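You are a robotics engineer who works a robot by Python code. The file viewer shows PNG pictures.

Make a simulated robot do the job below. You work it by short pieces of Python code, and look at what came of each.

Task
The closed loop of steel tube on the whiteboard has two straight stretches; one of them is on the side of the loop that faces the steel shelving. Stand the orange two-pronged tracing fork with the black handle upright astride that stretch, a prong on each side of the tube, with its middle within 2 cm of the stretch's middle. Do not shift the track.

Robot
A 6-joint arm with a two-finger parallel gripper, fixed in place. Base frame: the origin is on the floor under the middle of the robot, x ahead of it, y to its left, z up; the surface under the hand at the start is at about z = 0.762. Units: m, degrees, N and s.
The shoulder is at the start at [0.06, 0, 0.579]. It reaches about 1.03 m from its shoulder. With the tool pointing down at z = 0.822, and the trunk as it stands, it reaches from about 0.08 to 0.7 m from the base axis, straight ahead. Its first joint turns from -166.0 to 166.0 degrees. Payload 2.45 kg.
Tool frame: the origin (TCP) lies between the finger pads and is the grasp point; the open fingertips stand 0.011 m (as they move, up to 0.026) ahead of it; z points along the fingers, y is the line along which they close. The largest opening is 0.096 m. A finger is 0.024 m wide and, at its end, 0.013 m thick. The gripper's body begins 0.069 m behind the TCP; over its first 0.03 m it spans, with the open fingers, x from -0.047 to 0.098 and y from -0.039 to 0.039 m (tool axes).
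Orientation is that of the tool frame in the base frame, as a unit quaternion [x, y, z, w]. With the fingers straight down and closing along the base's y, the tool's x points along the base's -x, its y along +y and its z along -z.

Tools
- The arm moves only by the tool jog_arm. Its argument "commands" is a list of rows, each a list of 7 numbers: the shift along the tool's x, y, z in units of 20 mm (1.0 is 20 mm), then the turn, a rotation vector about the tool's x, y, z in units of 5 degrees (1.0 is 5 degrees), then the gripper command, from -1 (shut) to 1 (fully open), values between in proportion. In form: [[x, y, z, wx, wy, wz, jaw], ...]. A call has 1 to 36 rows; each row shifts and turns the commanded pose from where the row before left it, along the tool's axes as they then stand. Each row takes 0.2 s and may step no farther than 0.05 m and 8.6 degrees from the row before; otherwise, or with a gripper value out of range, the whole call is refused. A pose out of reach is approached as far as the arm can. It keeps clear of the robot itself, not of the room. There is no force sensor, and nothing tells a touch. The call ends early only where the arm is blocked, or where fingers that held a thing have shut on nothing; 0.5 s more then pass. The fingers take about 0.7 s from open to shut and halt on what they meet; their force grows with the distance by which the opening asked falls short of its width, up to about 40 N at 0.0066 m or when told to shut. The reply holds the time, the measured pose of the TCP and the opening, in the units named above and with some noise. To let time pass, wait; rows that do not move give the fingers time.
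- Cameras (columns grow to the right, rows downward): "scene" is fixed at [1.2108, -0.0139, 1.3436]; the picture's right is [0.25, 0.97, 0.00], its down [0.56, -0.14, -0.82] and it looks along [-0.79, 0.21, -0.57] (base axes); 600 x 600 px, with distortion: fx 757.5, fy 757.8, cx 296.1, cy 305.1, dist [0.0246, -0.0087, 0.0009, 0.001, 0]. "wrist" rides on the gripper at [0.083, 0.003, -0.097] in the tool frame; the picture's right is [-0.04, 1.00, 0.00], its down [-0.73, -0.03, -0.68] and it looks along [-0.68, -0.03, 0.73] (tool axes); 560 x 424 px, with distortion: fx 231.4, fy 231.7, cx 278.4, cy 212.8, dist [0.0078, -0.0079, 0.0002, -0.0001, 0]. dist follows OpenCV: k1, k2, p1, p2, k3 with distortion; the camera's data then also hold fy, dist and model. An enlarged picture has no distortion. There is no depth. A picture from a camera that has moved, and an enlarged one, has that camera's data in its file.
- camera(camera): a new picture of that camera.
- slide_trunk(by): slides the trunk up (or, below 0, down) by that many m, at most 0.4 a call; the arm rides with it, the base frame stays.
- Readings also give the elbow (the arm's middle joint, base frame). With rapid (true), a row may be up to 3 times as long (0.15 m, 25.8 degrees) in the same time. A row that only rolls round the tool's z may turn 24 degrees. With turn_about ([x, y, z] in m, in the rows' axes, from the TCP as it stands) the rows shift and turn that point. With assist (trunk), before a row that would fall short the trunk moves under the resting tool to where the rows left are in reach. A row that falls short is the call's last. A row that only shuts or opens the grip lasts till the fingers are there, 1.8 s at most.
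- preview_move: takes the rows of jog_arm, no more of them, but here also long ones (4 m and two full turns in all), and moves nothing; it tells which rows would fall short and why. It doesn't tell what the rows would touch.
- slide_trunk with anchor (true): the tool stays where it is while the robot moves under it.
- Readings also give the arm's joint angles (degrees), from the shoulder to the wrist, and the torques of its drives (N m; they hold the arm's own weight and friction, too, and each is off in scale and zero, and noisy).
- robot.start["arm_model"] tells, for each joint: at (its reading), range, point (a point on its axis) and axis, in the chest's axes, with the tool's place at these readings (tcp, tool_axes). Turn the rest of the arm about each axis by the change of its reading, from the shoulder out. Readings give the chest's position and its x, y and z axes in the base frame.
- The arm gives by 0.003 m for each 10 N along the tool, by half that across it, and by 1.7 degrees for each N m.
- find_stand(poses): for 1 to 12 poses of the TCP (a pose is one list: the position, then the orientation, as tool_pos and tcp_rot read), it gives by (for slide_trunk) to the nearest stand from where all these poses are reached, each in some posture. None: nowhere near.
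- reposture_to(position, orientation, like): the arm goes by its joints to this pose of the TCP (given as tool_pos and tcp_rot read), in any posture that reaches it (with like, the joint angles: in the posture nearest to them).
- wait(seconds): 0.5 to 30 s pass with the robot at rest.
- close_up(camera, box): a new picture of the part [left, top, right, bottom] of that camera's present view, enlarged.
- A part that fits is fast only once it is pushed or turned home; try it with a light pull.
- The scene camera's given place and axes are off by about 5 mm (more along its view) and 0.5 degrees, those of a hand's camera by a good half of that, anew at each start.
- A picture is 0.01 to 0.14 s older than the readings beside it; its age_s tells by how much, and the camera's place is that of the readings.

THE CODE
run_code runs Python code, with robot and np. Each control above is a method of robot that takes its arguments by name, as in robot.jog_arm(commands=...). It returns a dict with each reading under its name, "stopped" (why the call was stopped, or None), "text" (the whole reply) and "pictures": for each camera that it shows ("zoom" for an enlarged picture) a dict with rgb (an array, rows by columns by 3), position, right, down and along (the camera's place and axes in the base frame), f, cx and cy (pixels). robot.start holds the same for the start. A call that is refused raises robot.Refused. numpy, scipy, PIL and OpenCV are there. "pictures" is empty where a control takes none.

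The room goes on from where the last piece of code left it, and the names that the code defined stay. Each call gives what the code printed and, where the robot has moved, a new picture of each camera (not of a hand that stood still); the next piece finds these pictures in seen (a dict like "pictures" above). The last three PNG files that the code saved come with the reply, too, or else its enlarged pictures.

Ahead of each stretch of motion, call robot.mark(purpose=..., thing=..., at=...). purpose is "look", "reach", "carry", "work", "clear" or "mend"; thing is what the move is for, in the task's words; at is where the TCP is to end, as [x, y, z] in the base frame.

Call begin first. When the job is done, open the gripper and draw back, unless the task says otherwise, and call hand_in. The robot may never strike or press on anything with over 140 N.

Request:
begin()

```text
The code runs in /workdir/runs/start0.
t: 0.0
tool_pos: [0.4437, -0.0715, 0.9659]
tcp_rot: [0.0, 1.0, 0.0, 0.001]
gripper_width: 0.0961
joint angles: [10.6, 2.4, 0.0, 63.3, 0.0, 114.3, -10.6]
joint torques: [1.66, -12.83, 1.3, -8.05, 0.05, 0.02, 0.09]
elbow: [0.1177, -0.0142, 0.9915]
trunk travel left (down, up): [-0.114, 0.036]
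chest position: [-0.0001, -0.0002, 0.5788]
chest axes: [[1.0, 0.0, 0.0], [0.0, 1.0, -0.0001], [0.0, 0.0001, 1.0]]
at 0 s; pictures: scene, wrist
```

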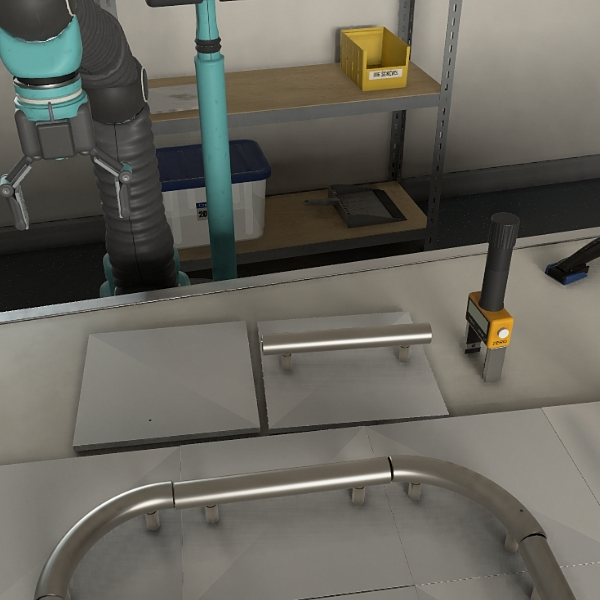

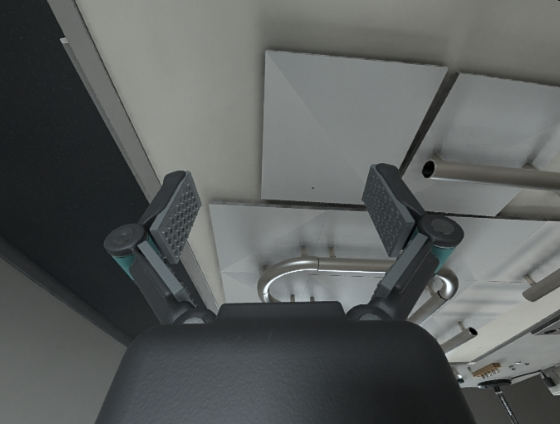

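```python
s=robot.start
for k,v in s.items():
    if k not in('pictures','text'): print(k,v)
for k,p in s['pictures'].items():
    print(k,{a:b for a,b in p.items() if a!='rgb'})
from PIL import Image
Image.fromarray(s['pictures']['wrist']['rgb']).resize((1680,1272),Image.LANCZOS).save('w0.png')
Image.fromarray(s['pictures']['scene']['rgb']).resize((1400,1400),Image.LANCZOS).save('s0.png')
```

```text
stopped None
t 0.0
tool_pos [0.4437, -0.0715, 0.9659]
tcp_rot [0.0, 1.0, 0.0, 0.001]
gripper_width 0.0961
joint angles [10.6, 2.4, 0.0, 63.3, 0.0, 114.3, -10.6]
joint torques [1.66, -12.83, 1.3, -8.05, 0.05, 0.02, 0.09]
elbow [0.1177, -0.0142, 0.9915]
trunk travel left (down, up) [-0.114, 0.036]
chest position [-0.0001, -0.0002, 0.5788]
chest axes [[1.0, 0.0, 0.0], [0.0, 1.0, -0.0001], [0.0, 0.0001, 1.0]]
arm_model {'at': [10.65, 2.39, 0.0, 63.26, 0.0, 114.34, -10.64], 'range': [[-164.0, 164.0], [-84.0, 118.0], [0.0, 0.0], [2.0, 147.0], [-164.0, 164.0], [-115.0, 115.0], [-172.0, 172.0]], 'point': [[0.06, 0.0, -0.1749], [0.06, 0.0, 0.0001], [0.0651, -0.001, 0.1248], [0.1164, -0.0107, 0.414], [0.2102, -0.0283, 0.5012], [0.444, -0.0722, 0.6088], [0.444, -0.0723, 0.5388]], 'axis': [[0.0, 0.0001, -1.0], [0.1847, 0.9828, 0.0001], [0.0, 0.0, 0.0], [0.1847, 0.9828, 0.0001], [0.8954, -0.1683, 0.4122], [0.1848, 0.9828, 0.0], [0.0001, 0.0, -1.0]], 'slides': [False, False, False, False, False, False, False], 'tcp': [0.444, -0.0723, 0.3872], 'tool_axes': [[-1.0, 0.0001, -0.0001], [0.0001, 1.0, 0.0], [0.0001, 0.0, -1.0]]}
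scene {'position': array([ 1.2108, -0.0139,  1.3436]), 'right': array([0.2511, 0.968 , 0.    ]), 'down': array([ 0.555 , -0.144 , -0.8193]), 'along': array([-0.7931,  0.2057, -0.5733]), 'f': 757.5, 'cx': 296.1, 'cy': 305.1, 'fy': 757.8, 'dist': array([ 0.0246, -0.0087,  0.0009,  0.001 ,  0.    ]), 'model': 'radial', 'age_s': 0.125}
wrist {'position': array([ 0.3607, -0.0699,  1.0641]), 'right': array([4.040e-02, 9.992e-01, 3.000e-04]), 'down': array([ 0.7332, -0.0299,  0.6794]), 'along': array([ 0.6788, -0.0273, -0.7339]), 'f': 231.4, 'cx': 278.4, 'cy': 212.8, 'fy': 231.7, 'dist': array([ 0.0078, -0.0079,  0.0002, -0.0001,  0.    ]), 'model': 'radial', 'age_s': 0.016}
at 0 s; pictures: w0.png, s0.png
```

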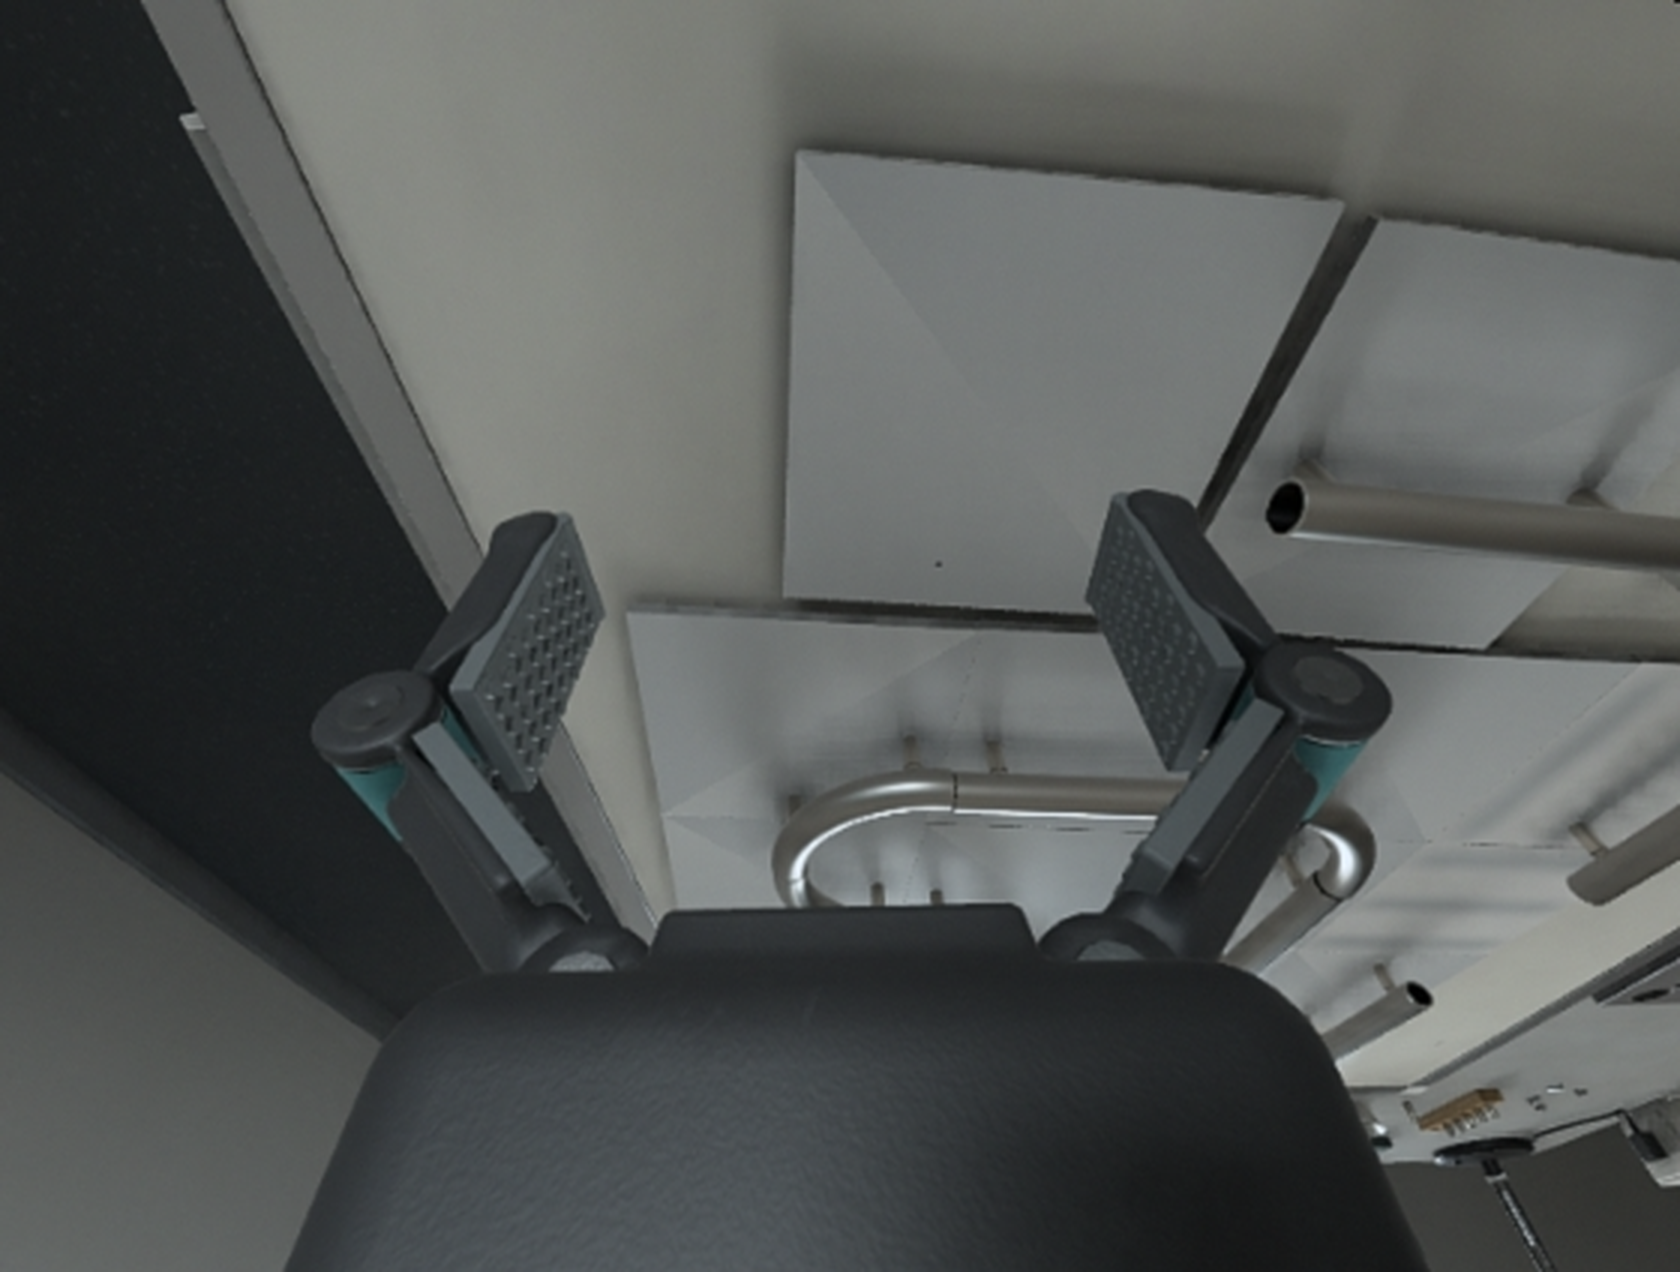

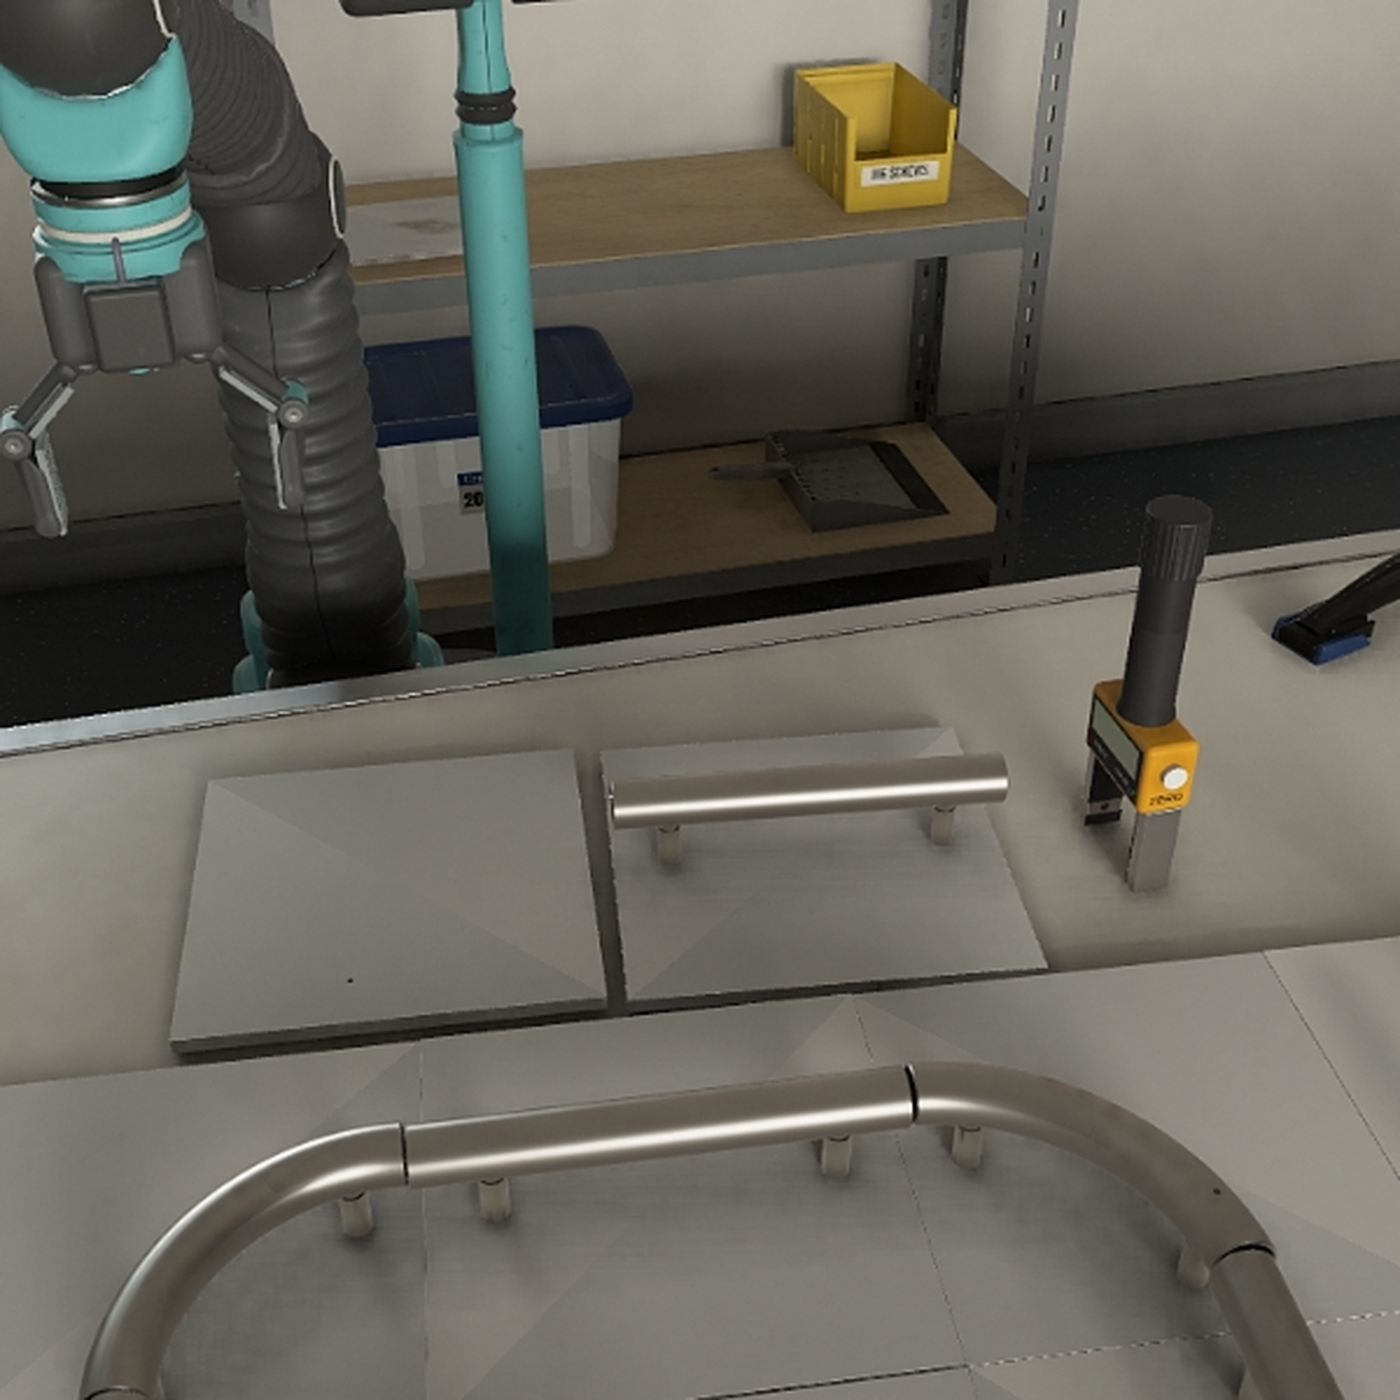

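```python
Z={}
for n,b in dict(fork=[400,200,590,390],forklow=[440,290,540,390],stretch=[160,360,410,600]).items():
    r=robot.close_up(camera='scene',box=b)
    Z[n]=r['pictures']['zoom']
    print(n,Z[n]['rgb'].shape,{a:b for a,b in Z[n].items() if a!='rgb'})
    Image.fromarray(Z[n]['rgb']).save(n+'.png')
```

```text
fork (600, 600, 3) {'position': array([ 1.2108, -0.0139,  1.3436]), 'right': array([0.2511, 0.968 , 0.    ]), 'down': array([ 0.555 , -0.144 , -0.8193]), 'along': array([-0.7931,  0.2057, -0.5733]), 'f': 2395.2, 'cx': -326.7, 'cy': 331.9, 'age_s': 0.125}
forklow (600, 600, 3) {'position': array([ 1.2108, -0.0139,  1.3436]), 'right': array([0.2511, 0.968 , 0.    ]), 'down': array([ 0.555 , -0.144 , -0.8193]), 'along': array([-0.7931,  0.2057, -0.5733]), 'f': 4555.5, 'cx': -862.8, 'cy': 90.6, 'age_s': 0.125}
stretch (600, 600, 3) {'position': array([ 1.2108, -0.0139,  1.3436]), 'right': array([0.2511, 0.968 , 0.    ]), 'down': array([ 0.555 , -0.144 , -0.8193]), 'along': array([-0.7931,  0.2057, -0.5733]), 'f': 1819.2, 'cx': 326.6, 'cy': -118.3, 'age_s': 0.125}
at 0 s; pictures: fork.png, forklow.png, stretch.png
```

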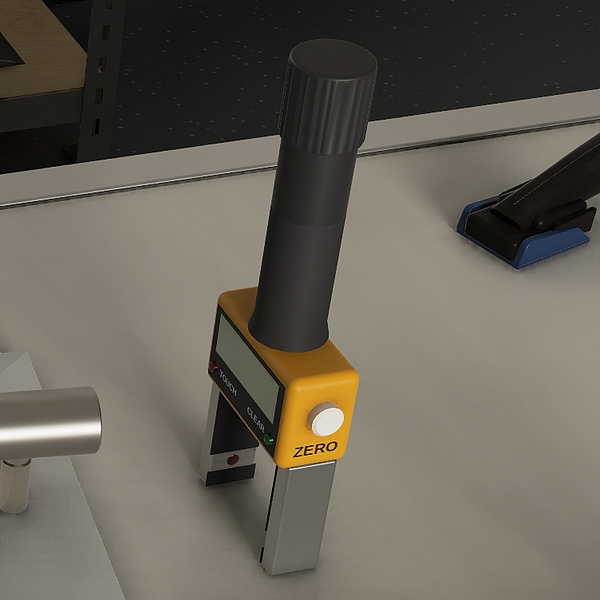

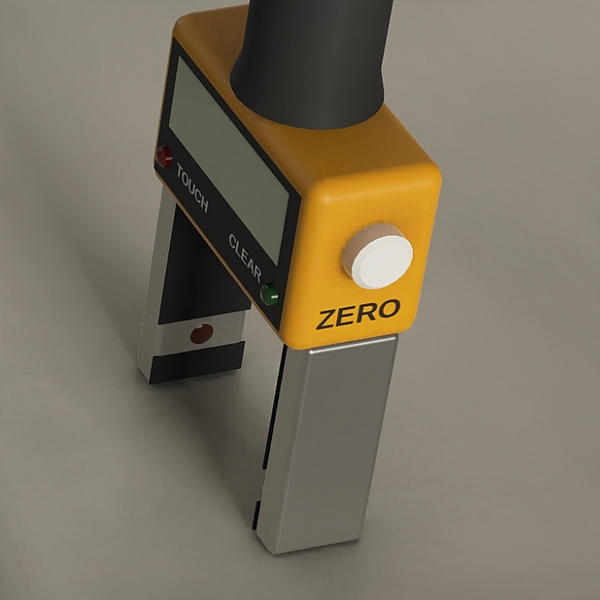

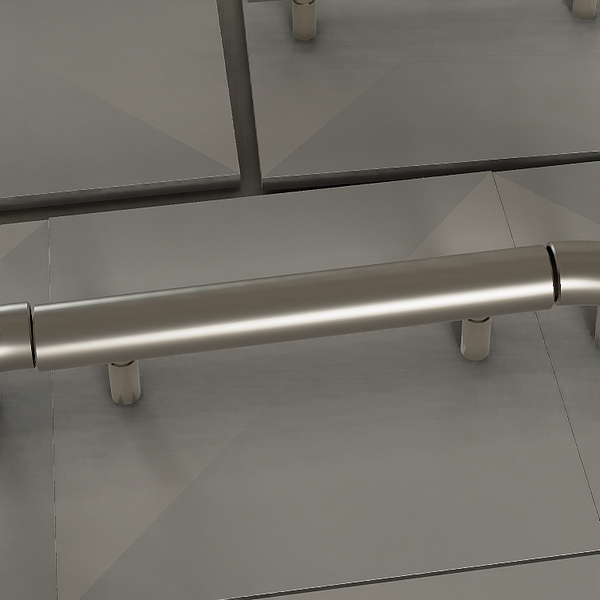

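```python
import cv2
from scipy.spatial.transform import Rotation as R
def ray(p,u,v):
    f=p['f'];fy=p.get('fy',f)
    if 'dist' in p:
        K=np.array([[f,0,p['cx']],[0,fy,p['cy']],[0,0,1]])
        x,y=cv2.undistortPoints(np.array([[[u,v]]],float),K,np.array(p['dist']))[0,0]
    else: x,y=(u-p['cx'])/f,(v-p['cy'])/fy
    d=x*np.array(p['right'])+y*np.array(p['down'])+np.array(p['along'])
    return np.array(p['position']),d/np.linalg.norm(d)
def onz(p,u,v,z):
    o,d=ray(p,u,v);return o+d*(z-o[2])/d[2]
def proj(p,X):
    X=np.atleast_2d(X)-p['position']
    c=np.stack([X@p['right'],X@p['down'],X@p['along']],1)
    f=p['f'];fy=p.get('fy',f)
    K=np.array([[f,0,p['cx']],[0,fy,p['cy']],[0,0,1]])
    return cv2.projectPoints(c,np.zeros(3),np.zeros(3),K,np.array(p.get('dist',np.zeros(5)),float))[0][:,0]
def tri(*rs):
    A=np.zeros((3,3));b=np.zeros(3)
    for o,d in rs:
        M=np.eye(3)-np.outer(d,d);A+=M;b+=M@o
    X=np.linalg.solve(A,b)
    return X,[float(np.linalg.norm(np.cross(X-o,d))) for o,d in rs]
np.set_printoptions(precision=4,suppress=True)
S0=s['pictures']['scene'];W0=s['pictures']['wrist']
def sc(u,v): return ((u+.5)*600/1400-.5,(v+.5)*600/1400-.5)
def wc(u,v): return ((u+.5)/3-.5,(v+.5)/3-.5)
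prs={'t1 nl':((207,780),(798,151)),'t1 nr':((574,748),(1343,203)),'t1 fl':((171,1041),(784,596)),'dot':((350,980),(938,564)),'t2 nl':((600,752),(1379,217)),'t2 fr':((1047,966),(1487,648)),
'joint L':((404,1153),(954,792)),'spare end':((613,806),(1286,507)),'post':((496,1215),(992,745)),'post0':((357,1232),(911,740)),'tile corner':((1263,953),(1650,662))}
for k,(a,b) in prs.items():
    print(k,tri(ray(S0,*sc(*a)),ray(W0,*wc(*b))), onz(S0,*sc(*a),0.762),onz(W0,*wc(*b),0.762))
for n,b in dict(w1=[240,190,400,310],w2=[400,190,560,400],).items():
    r=robot.close_up(camera='wrist',box=b)
    Z[n]=r['pictures']['zoom']
    print(n,Z[n]['rgb'].shape)
    Image.fromarray(Z[n]['rgb']).save(n+'.png')
```

```text
t1 nl (array([ 0.401 , -0.0808,  0.7616]), [0.004400832727478766, 0.004400832727478797]) [ 0.4018 -0.0763  0.762 ] [ 0.4012 -0.0852  0.762 ]
t1 nr (array([0.425 , 0.1204, 0.762 ]), [0.0022634780269009214, 0.002263478026900987]) [0.4231 0.1226 0.762 ] [0.4252 0.1178 0.762 ]
t1 fl (array([ 0.6017, -0.1032,  0.7664]), [0.005258808292057805, 0.005258808292057835]) [ 0.5978 -0.0985  0.762 ] [ 0.6058 -0.109   0.762 ]
dot (array([ 0.5839, -0.0205,  0.7662]), [0.0042136256874171, 0.004213625687417125]) [ 0.5785 -0.0163  0.762 ] [ 0.5871 -0.0241  0.762 ]
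t2 nl (array([0.4304, 0.1351, 0.7614]), [0.0009354731380473313, 0.0009354731380473661]) [0.4304 0.1359 0.762 ] [0.4304 0.1336 0.762 ]
t2 fr (array([0.6576, 0.3022, 0.7675]), [0.00035616050271733505, 0.0003561605027175304]) [0.652  0.3056 0.762 ] [0.6629 0.3085 0.762 ]
joint L (array([ 0.7315, -0.0078,  0.808 ]), [0.002681523928139354, 0.0026815239281393673]) [ 0.6897 -0.0044  0.762 ] [0.798  0.0002 0.762 ]
spare end (array([0.5321, 0.1209, 0.8027]), [0.0012925556473371452, 0.0012925556473370855]) [0.4798 0.1324 0.762 ] [0.5586 0.1488 0.762 ]
post (array([0.737 , 0.0241, 0.7674]), [0.0034660998164314223, 0.003466099816431412]) [0.7317 0.028  0.762 ] [0.7435 0.0222 0.762 ]
post0 (array([ 0.73  , -0.0309,  0.7666]), [0.0033828299521221753, 0.0033828299521221736]) [ 0.7259 -0.0277  0.762 ] [ 0.7358 -0.0338  0.762 ]
tile corner (array([0.673 , 0.4069, 0.7673]), [0.0012682044818005697, 0.001268204481800399]) [0.6692 0.4093 0.762 ] [0.6792 0.4178 0.762 ]
w1 (420, 560, 3)
w2 (420, 560, 3)
at 0 s; pictures: w1.png, w2.png
```

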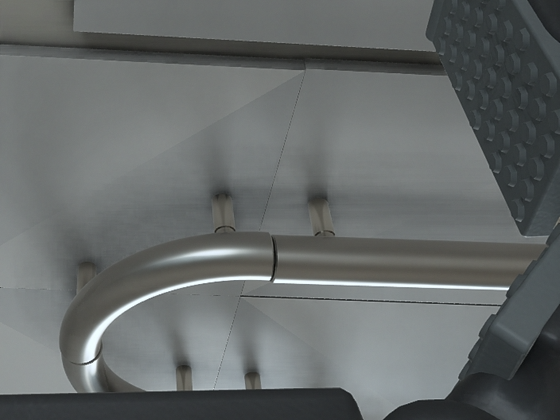

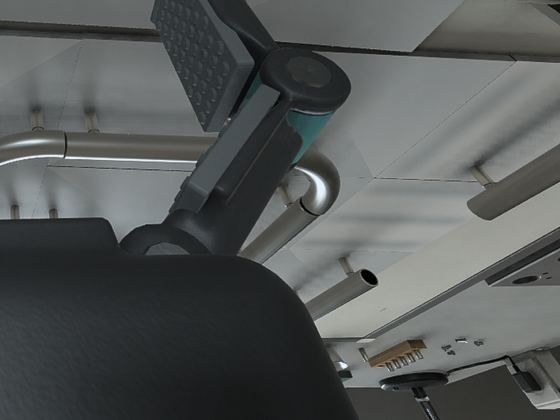

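```python
F=Z['forklow'];G=Z['fork']
for zb in (0.755,0.762):
    print('zb',zb)
    a=onz(F,273,555,zb);b=onz(F,359,540,zb);c=onz(F,257,533,zb);d=onz(F,149,384,zb);e=onz(F,137,365,zb);f_=onz(F,241,369,zb)
    print(a,b,c,d,e,f_,'width',np.linalg.norm(a-b),'outer',np.linalg.norm(a-e),'gap',np.linalg.norm(c-d))
    print('yaw',np.degrees(np.arctan2(*(a-e)[[1,0]])),np.degrees(np.arctan2(*(b-a)[[1,0]]))-90)
    cen=(e+b)/2;print('cen',cen)
    for nm,p,u,v in (('top',G,333,59),('capbot',G,323,135),('handle base',F,307,85)):
        print(nm,tri(ray(p,u,v),(cen,np.array([0,0,1.]))))
    print('prong top',tri(ray(F,309,350),(a,np.array([0,0,1.]))))
T=Z['stretch']
for z in (0.803,0.808):
    a=onz(T,32,335,z);b=onz(T,553,274,z);print(a,b,(a+b)/2,np.linalg.norm(a-b),np.degrees(np.arctan2(*(b-a)[[1,0]]))-90)
    print('dia',65/1819*((a-T['position'])@T['along']))
print('handle dia',np.array([88,78])/2395*((cen+[0,0,.19]-G['position'])@G['along']))
for n,b in dict(t1=[60,380,160,480],t2=[220,380,320,480],grip=[0,100,150,250]).items():
    r=robot.close_up(camera='scene',box=b)
    Z[n]=r['pictures']['zoom']
    Image.fromarray(Z[n]['rgb']).save(n+'.png')
```

```text
zb 0.755
[0.6069 0.3736 0.755 ] [0.607 0.392 0.755] [0.6    0.3735 0.755 ] [0.5512 0.3729 0.755 ] [0.5448 0.3732 0.755 ] [0.5514 0.3935 0.755 ] width 0.018468707579451273 outer 0.0621127553346741 gap 0.04880996406471895
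yaw 0.3477853890542671 -0.40459660309893763
cen [0.5759 0.3826 0.755 ]
top (array([0.5754, 0.3818, 0.9559]), [0.0009852327105972362, 0.0009852327105974057])
capbot (array([0.5757, 0.3823, 0.9265]), [0.00039969977866257425, 0.0003996997786625269])
handle base (array([0.5757, 0.3823, 0.8451]), [0.0003711607683498723, 0.0003711607683497641])
prong top (array([0.6068, 0.3734, 0.8062]), [0.00022643903376218808, 0.00022643903376203846])
zb 0.762
[0.6141 0.369  0.762 ] [0.6142 0.3872 0.762 ] [0.6073 0.3689 0.762 ] [0.559  0.3683 0.762 ] [0.5527 0.3686 0.762 ] [0.5593 0.3886 0.762 ] width 0.018249066136950133 outer 0.0613740715301503 gap 0.04822948538912765
yaw 0.34778538905425443 -0.4045966030986534
cen [0.5834 0.3779 0.762 ]
top (array([0.5829, 0.3771, 0.9605]), [0.0009735157058841068, 0.0009735157058841737])
capbot (array([0.5832, 0.3776, 0.9314]), [0.0003949462984542402, 0.00039494629845416733])
handle base (array([0.5832, 0.3776, 0.851 ]), [0.0003667466919338873, 0.0003667466919337166])
prong top (array([0.6139, 0.3688, 0.8125]), [0.00022374607889230643, 0.00022374607889243372])
[ 0.7272 -0.0048  0.803 ] [0.7479 0.1988 0.803 ] [0.7376 0.097  0.803 ] 0.20469320023023033 -5.806112762745016
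dia 0.024847014560497163
[ 0.7317 -0.0049  0.808 ] [0.7522 0.1969 0.808 ] [0.7419 0.096  0.808 ] 0.20279999638052418 -5.806112762745016
dia 0.02461720495486918
handle dia [0.0295 0.0261]
at 0 s; pictures: t1.png, t2.png, grip.png
```

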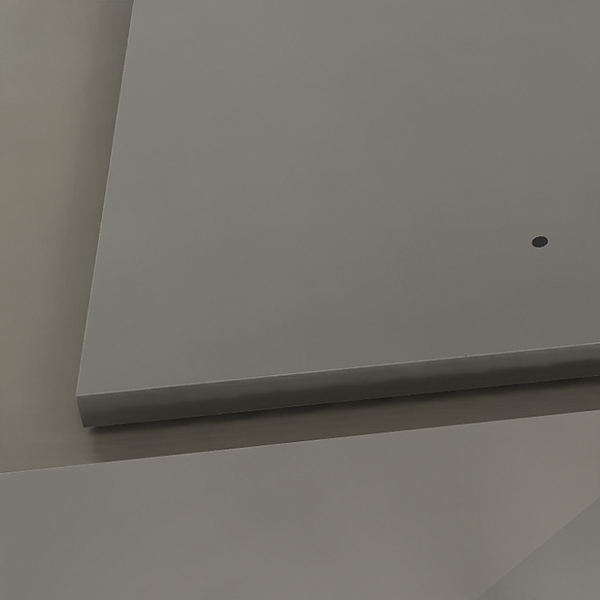

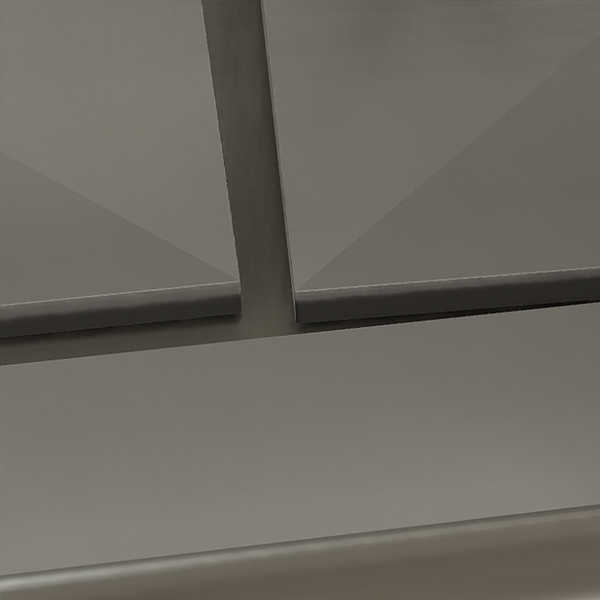

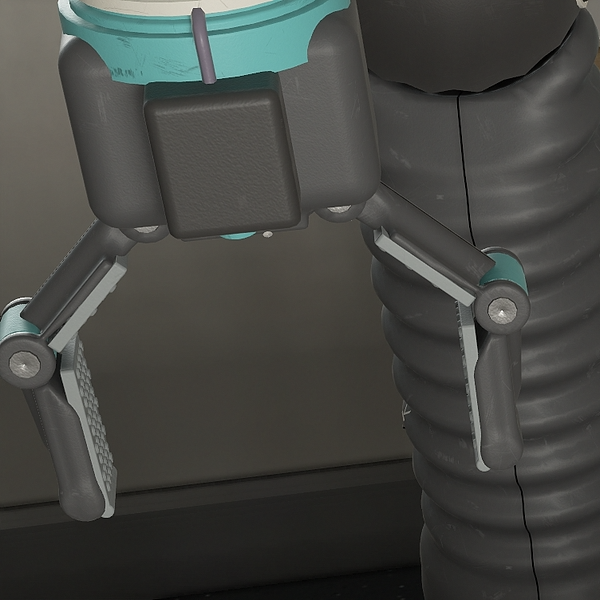

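```python
from PIL import ImageDraw
def zoom(cam,u,v,h):
    W,H=(600,600) if cam=='scene' else (560,424)
    hw,hh=(h,h) if cam=='scene' else (h*4/3,h)
    l=int(np.clip(u-hw,0,W-2*hw));t=int(np.clip(v-hh,0,H-2*hh))
    return robot.close_up(camera=cam,box=[l,t,int(l+2*hw),int(t+2*hh)])['pictures']['zoom']
def montage(items,fn,half=50,k=3,cols=5):
    n=len(items);rows=(n+cols-1)//cols;w=2*half*k
    im=Image.new('RGB',(cols*w,rows*w))
    for i,(nm,p,(u,v)) in enumerate(items):
        u=int(round(u));v=int(round(v))
        c=np.array(Image.fromarray(p['rgb']).crop((u-half,v-half,u+half,v+half))).astype(float)
        lo,hi=np.percentile(c,0.2),np.percentile(c,99.9)
        c=Image.fromarray(np.clip((c-lo)/(hi-lo+1)*235+10,0,255).astype('uint8')).resize((w,w),Image.BICUBIC)
        d=ImageDraw.Draw(c);m=half*k+k//2
        for a,b in(((m-14,m),(m-5,m)),((m+5,m),(m+14,m)),((m,m-14),(m,m-5)),((m,m+5),(m,m+14))): d.line([a,b],fill=(255,0,0))
        d.text((3,3),f'{nm} {u},{v}',fill=(255,255,0));d.rectangle([0,0,w-1,w-1],outline=(0,0,255))
        im.paste(c,((i%cols)*w,(i//cols)*w))
    im.save(fn)
def re(p0,uv,p1):
    o,d=ray(p0,*uv);return proj(p1,o+d*0.5)[0]
feat={k:(sc(*prs[k][0]),wc(*prs[k][1])) for k in ['t1 nl','t1 nr','t1 fl','dot','t2 nl','t2 fr','tile corner']}
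feat['seamL']=(re(T,(49,218),S0),re(Z['w1'],(305,69),W0))
feat['cross']=(sc(970,1365),wc(1424,843))
feat['jointL']=(re(T,(32,335),S0),re(Z['w1'],(273,259),W0))
OB={}
for k,(a,b) in feat.items():
    ps=zoom('scene',*a,50);pw=zoom('wrist',*b,36)
    OB[k]=[ps,np.round(re(S0,a,ps)),pw,np.round(re(W0,b,pw))]
montage([(k,v[0],v[1]) for k,v in OB.items()],'ms.png');montage([(k,v[2],v[3]) for k,v in OB.items()],'mw.png')
```

```text
at 0 s; pictures: ms.png, mw.png
```

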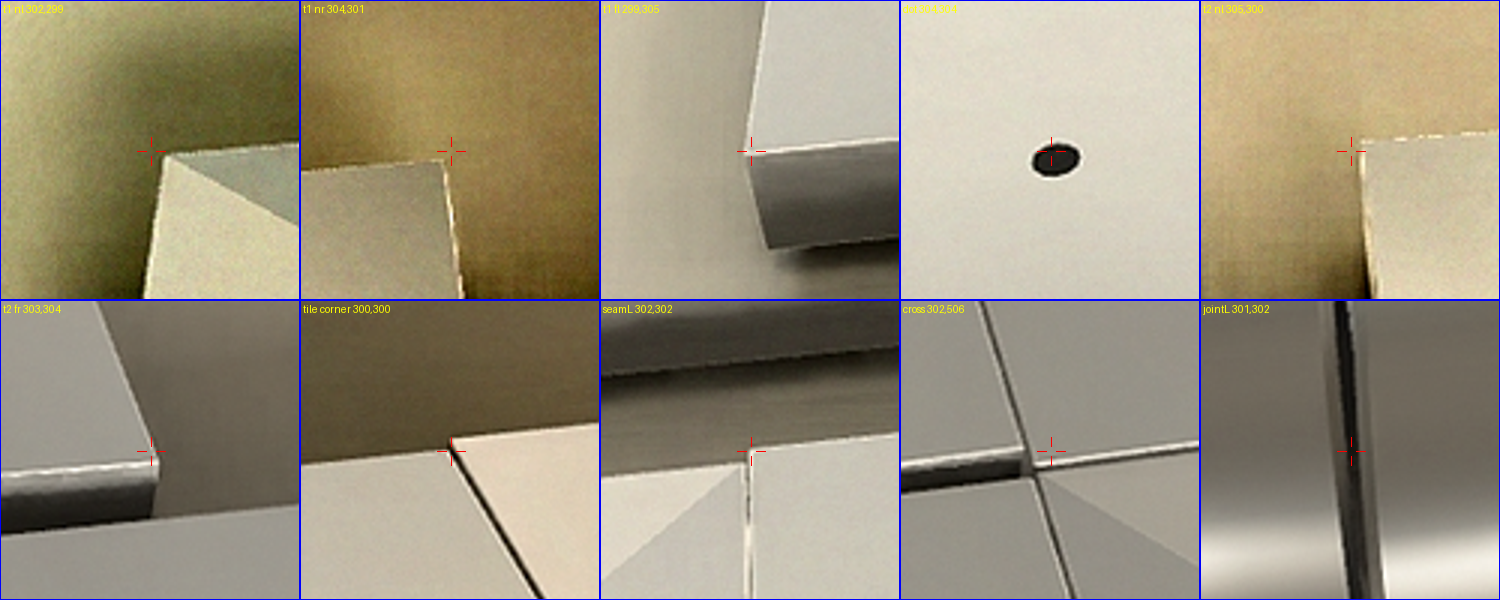

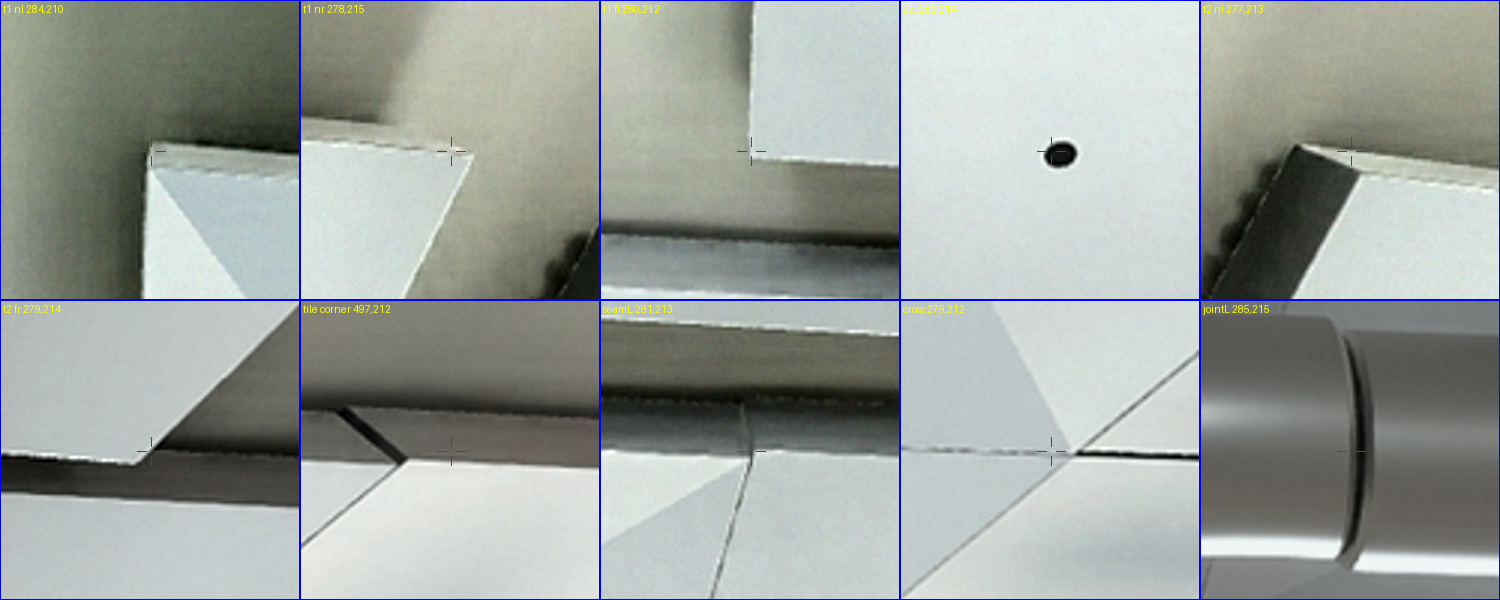

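```python
ms={'t1 nl':(164,156),'t1 nr':(144,160),'t1 fl':(146,153),'dot':(156,160),'t2 nl':(160,143),'t2 fr':(159,162),'tile corner':(150,145),'seamL':(147,157)}
mw={'t1 nl':(148,165),'t1 nr':(173,156),'t1 fl':(150,158),'dot':(160,154),'t2 nl':(161,172),'t2 fr':(137,165),'tile corner':(103,161),'seamL':(152,155)}
obs=[]
for k in ms:
    obs.append((k,'s',OB[k][0],OB[k][1]+(np.array(ms[k])-151)/3))
    obs.append((k,'w',OB[k][2],OB[k][3]+(np.array(mw[k])-151)/3))
Z['wl']=robot.close_up(camera='wrist',box=[85,165,225,270])['pictures']['zoom']
Z['wr']=robot.close_up(camera='wrist',box=[340,158,480,263])['pictures']['zoom']
Image.fromarray(np.hstack([Z['wl']['rgb'],Z['wr']['rgb']])).point(lambda v:min(255,v*1.8)).resize((2240,840),Image.BICUBIC).save('wf.png')
Image.fromarray(Z['grip']['rgb']).point(lambda v:min(255,v*1.4)).resize((1200,1200),Image.BICUBIC).save('sf.png')
```

```text
at 0 s; pictures: sf.png
```

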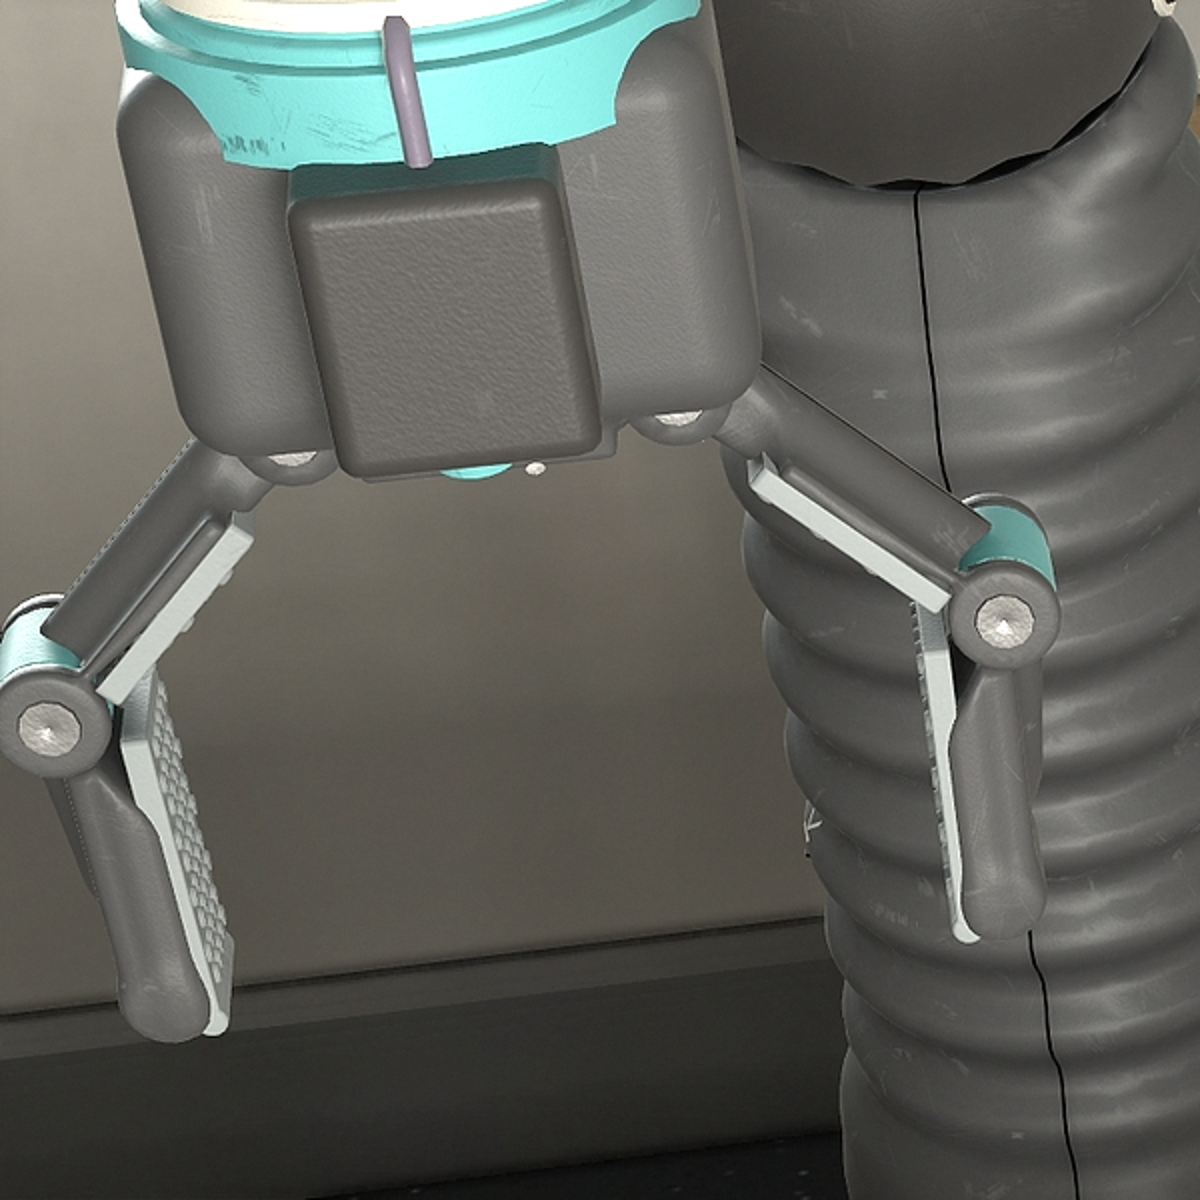

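```python
for n in('wl','wr'):
    Image.fromarray(Z[n]['rgb']).point(lambda v:min(255,v*1.8)).resize((1120,840),Image.BICUBIC).save(n+'.png')
```

```text
at 0 s; pictures: wl.png, wr.png
```

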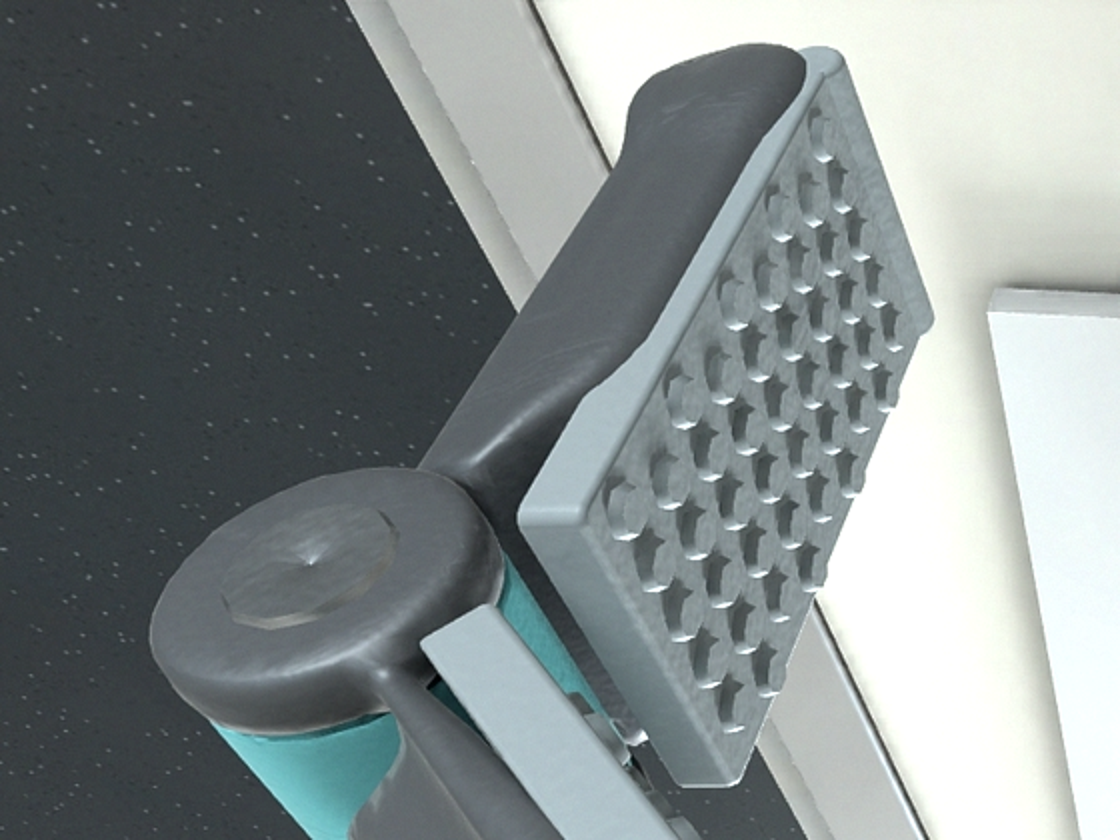

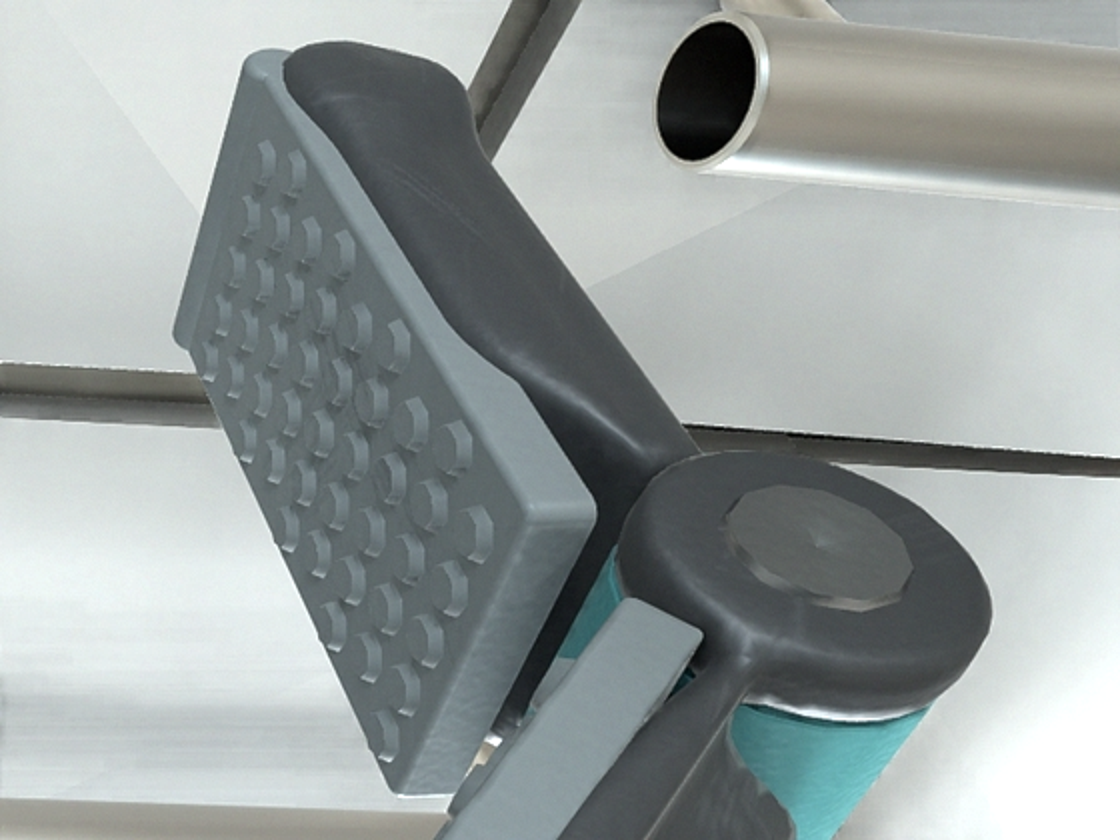

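```python
from scipy.optimize import least_squares
def pose(r): return np.array(r['tool_pos']),R.from_quat(r['tcp_rot'])
P0=(np.array([0.4439,-0.0720,0.966]),R.from_quat([0,1,0,0.0003]))
h2=lambda u,v:np.array([(u+.5)/2-.5,(v+.5)/2-.5])
tobs=[('piv',(1,-1),'w',Z['wl'],h2(309,560),None),('piv',(1,1),'w',Z['wr'],h2(820,543),None),
('piv',(-1,-1),'s',Z['grip'],h2(47,732),P0),('piv',(-1,1),'s',Z['grip'],h2(1004,623),P0),
('rear',(1,-1),'w',Z['wl'],h2(583,522),None),('rear',(-1,-1),'w',Z['wl'],h2(739,787),None),('rear',(1,1),'w',Z['wr'],h2(529,520),None),('rear',(-1,1),'w',Z['wr'],h2(394,795),None),
('rear',(-1,-1),'s',Z['grip'],h2(148,738),P0),('rear',(-1,1),'s',Z['grip'],h2(924,651),P0)]
def camR(p): return np.stack([p['right'],p['down'],p['along']],1)
_p,_r=pose(s)
MW_R=_r.as_matrix().T@camR(W0);MW_t=_r.inv().apply(W0['position']-_p)
def corr(p,c):
    M=camR(p);q=dict(p);q['position']=p['position']+M@c[:3];M=M@R.from_rotvec(c[3:]).as_matrix()
    q['right'],q['down'],q['along']=M.T;return q
def intool(p):
    q=dict(p);q['position']=MW_t;q['right'],q['down'],q['along']=MW_R.T;return q
def fit(obs,tobs,verbose=True):
    names=sorted({o[0] for o in obs});tn=sorted({o[0] for o in tobs})
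    x0=np.r_[np.zeros(12),0.762,np.concatenate([onz(*(lambda o:(o[2],*o[3]))([o for o in obs if o[0]==n][0]),0.762)[:2] for n in names]),np.tile([0.012,0.055,-0.03],len(tn))]
    def res(x):
        c={'s':x[:6],'w':x[6:12]};r=[]
        pts={n:np.r_[x[13+2*i:15+2*i],x[12]] for i,n in enumerate(names)}
        o=13+2*len(names);tp={n:x[o+3*i:o+3*i+3] for i,n in enumerate(tn)}
        for n,k,p,uv in obs:
            q=corr(p,c[k]);d=(pts[n]-q['position'])@q['along']
            r+=list((proj(q,pts[n])[0]-uv)/p['f']*d/(0.0003 if k=='s' else 0.0007))
        for n,sg,k,p,uv,P in tobs:
            X=tp[n]*[sg[0],sg[1],1]
            if k=='w': q=corr(intool(p),c[k])
            else: q=corr(p,c[k]);X=P[0]+P[1].apply(X)
            d=(X-q['position'])@q['along']
            r+=list((proj(q,X)[0]-uv)/p['f']*d/(0.0006 if k=='s' else 0.0003))
        r+=list(x[:3]/[.004,.004,.007])+list(x[3:6]/np.radians(.5))+list(x[6:9]/.003)+list(x[9:12]/np.radians(.3))+[(x[12]-.762)/.003]
        return np.array(r)
    so=least_squares(res,x0,x_scale=0.001);x=so.x
    if verbose: print('cost',so.cost,'scene',x[:3],np.degrees(x[3:6]),'wrist',x[6:9],np.degrees(x[9:12]),'ztile',x[12],'tool',x[13+2*len(names):]);print(np.round(so.fun,1))
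    return x[:6],x[6:12],x[12],{n:x[13+2*i:15+2*i] for i,n in enumerate(names)}
cs,cw,zt,pts=fit(obs,tobs);print(pts,np.linalg.norm(pts['t1 nl']-pts['t1 nr']),np.linalg.norm(pts['t1 nl']-pts['t1 fl']))
up=np.array([0,0,1.])
def report():
    t1=corr(Z['t1'],cs);a=onz(t1,77,395,zt);th=zt-tri(ray(t1,84,427),(a,up))[0][2];print('thick',th)
    zb=zt-th;Fc=corr(F,cs);Gc=corr(G,cs);Tc=corr(T,cs)
    a=onz(Fc,273,555,zb);b=onz(Fc,359,540,zb);e=onz(Fc,137,365,zb);cen=(e+b)/2
    print('fork',cen,'yaw',np.degrees(np.arctan2(*(a-e)[[1,0]])),'top',tri(ray(Gc,333,59),(cen,up)))
    j=tri(ray(Tc,32,335),ray(corr(Z['w1'],cw),274,260));print('jointL',j)
    a=onz(Tc,33,336,j[0][2]);b=onz(Tc,552,276,j[0][2]);print('stretch',a,b,(a+b)/2,np.linalg.norm(a-b),np.degrees(np.arctan2(*(b-a)[[1,0]]))-90)
    a=onz(Tc,49,218,zt);b=onz(Tc,493,171,zt);print('tile edge',a,b,np.degrees(np.arctan2(*(b-a)[[1,0]]))-90)
    print('posts',onz(Tc,126,393,zt),onz(Tc,475,349,zt))
report()
def ori(tilt,yaw): return R.from_euler('z',yaw,degrees=True)*R.from_euler('y',180-tilt,degrees=True)
for tilt in(40,45,50,55,60):
    ps=[[0.576,0.38,0.895,*ori(tilt,22).as_quat()],[0.576,0.38,0.98,*ori(tilt,22).as_quat()],[0.738,0.095,0.98,*ori(tilt,16).as_quat()],[0.738,0.095,0.90,*ori(tilt,16).as_quat()]]
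    print(tilt,robot.find_stand(poses=[[float(v) for v in p] for p in ps])['text'])
```

```text
cost 7.662926438936203 scene [-0.001   0.004  -0.0111] [ 0.2812 -0.3096  0.2396] wrist [0.0003 0.     0.0062] [-0.0171  0.0844  0.0507] ztile 0.7672753014723479 tool [ 0.0135  0.061  -0.0332  0.0114  0.0497 -0.0292]
[-0.  -0.2 -0.   0.2  0.  -0.  -0.1 -0.   0.1  0.1 -0.2 -0.2  0.1  0.1
 -0.2 -0.3  0.1 -0.2 -0.3  0.1  0.   0.1 -0.  -0.3 -0.2  0.2  0.4  0.3
  0.1 -0.  -0.3 -0.1  0.1 -0.1 -0.  -0.2 -0.  -0.6  0.3 -0.2  0.5 -0.
 -0.3 -0.2 -0.3 -0.   0.3  0.7 -0.6  0.4 -0.4  0.4 -0.3  1.  -1.6  0.6
 -0.6  0.5  0.1  0.   2.1 -0.1  0.3  0.2  1.8]
{'dot': array([ 0.5845, -0.0242]), 'seamL': array([0.6319, 0.0031]), 't1 fl': array([ 0.6029, -0.1072]), 't1 nl': array([ 0.405 , -0.0842]), 't1 nr': array([0.4278, 0.1141]), 't2 fr': array([0.6598, 0.2976]), 't2 nl': array([0.4337, 0.1289]), 'tile corner': array([0.6757, 0.4008])} 0.19959541801317646 0.19929446193369457
thick 0.007884735241146523
fork [0.5813 0.3749 0.7594] yaw 0.22119030057674777 top (array([0.5812, 0.3748, 0.9602]), [0.00020956595421504153, 0.0002095659542152093])
jointL (array([ 0.7325, -0.0109,  0.8072]), [0.0015202887509577227, 0.0015202887509577236])
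stretch [ 0.7334 -0.0121  0.8072] [0.7551 0.1908 0.8072] [0.7442 0.0894 0.8072] 0.20403998392096473 -6.099828127974803
tile edge [0.6315 0.0033 0.7673] [0.6535 0.2025 0.7673] -6.296442546991088
posts [0.7361 0.0207 0.7673] [0.7501 0.1621 0.7673]
40 by: None
45 by: None
50 by: 0.0
55 by: 0.0
60 by: 0.0
at 0 s; pictures: scene, wrist
```

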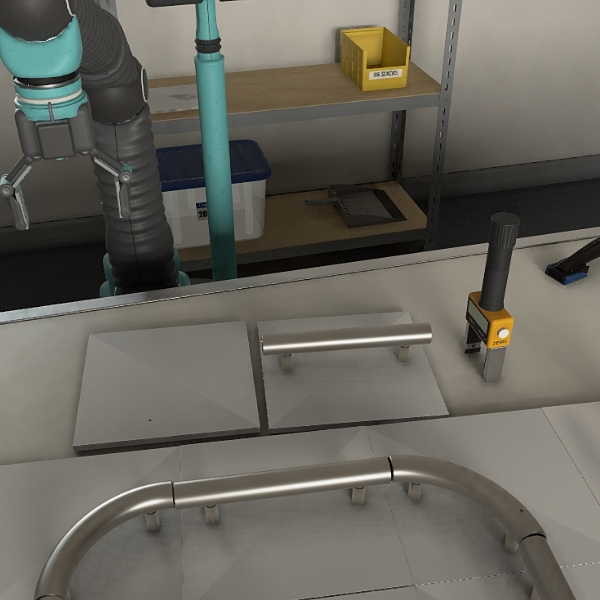

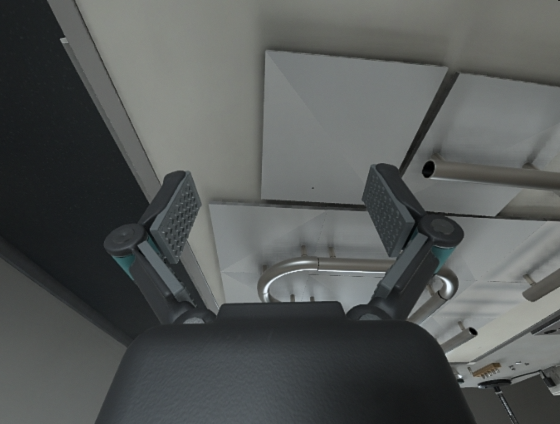

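```python
from scipy.spatial.transform import Slerp
def rows_from(start,poses,jaw):
    p,r=start;out=[]
    jaws=np.broadcast_to(jaw,(len(poses),))
    for (q,o),j in zip(poses,jaws):
        out.append([*map(float,r.inv().apply(q-p)/0.02),*map(float,np.degrees((r.inv()*o).as_rotvec())/5),float(j)]);p,r=q,o
    return out
def ease(n): t=np.arange(1,n+1)/n;return 3*t**2-2*t**3
def line(a,b,n):
    sl=Slerp([0,1],R.concatenate([a[1],b[1]]))
    return [(a[0]+(b[0]-a[0])*t,sl(min(t,1))) for t in ease(n)]
TILT,YAW=60,24
Rg=ori(TILT,YAW);Rp=ori(TILT,YAW-6.4)
g=np.array([0.583,0.374,0.902]);pre=(g-0.11*Rg.apply([0,0,1]),Rg)
cmd=P0
rows=rows_from(cmd,line(cmd,pre,16),1)
pl=np.array([0.745,0.089,0.91])
print(robot.preview_move(commands=rows+rows_from(pre,[(g,Rg),(g+[0,0,.085],Rg),(pl+[0,0,.077],Rp),(pl,Rp),(pl-0.12*Rp.apply([0,0,1]),Rp)],1))['text'])
print('table edge',onz(S0,0,313,0.77),onz(S0,600,228,0.77))
```

```text
every row is in reach
table edge [ 0.3378 -0.1847  0.77  ] [0.3342 0.6961 0.77  ]
at 0 s; pictures: scene, wrist
```

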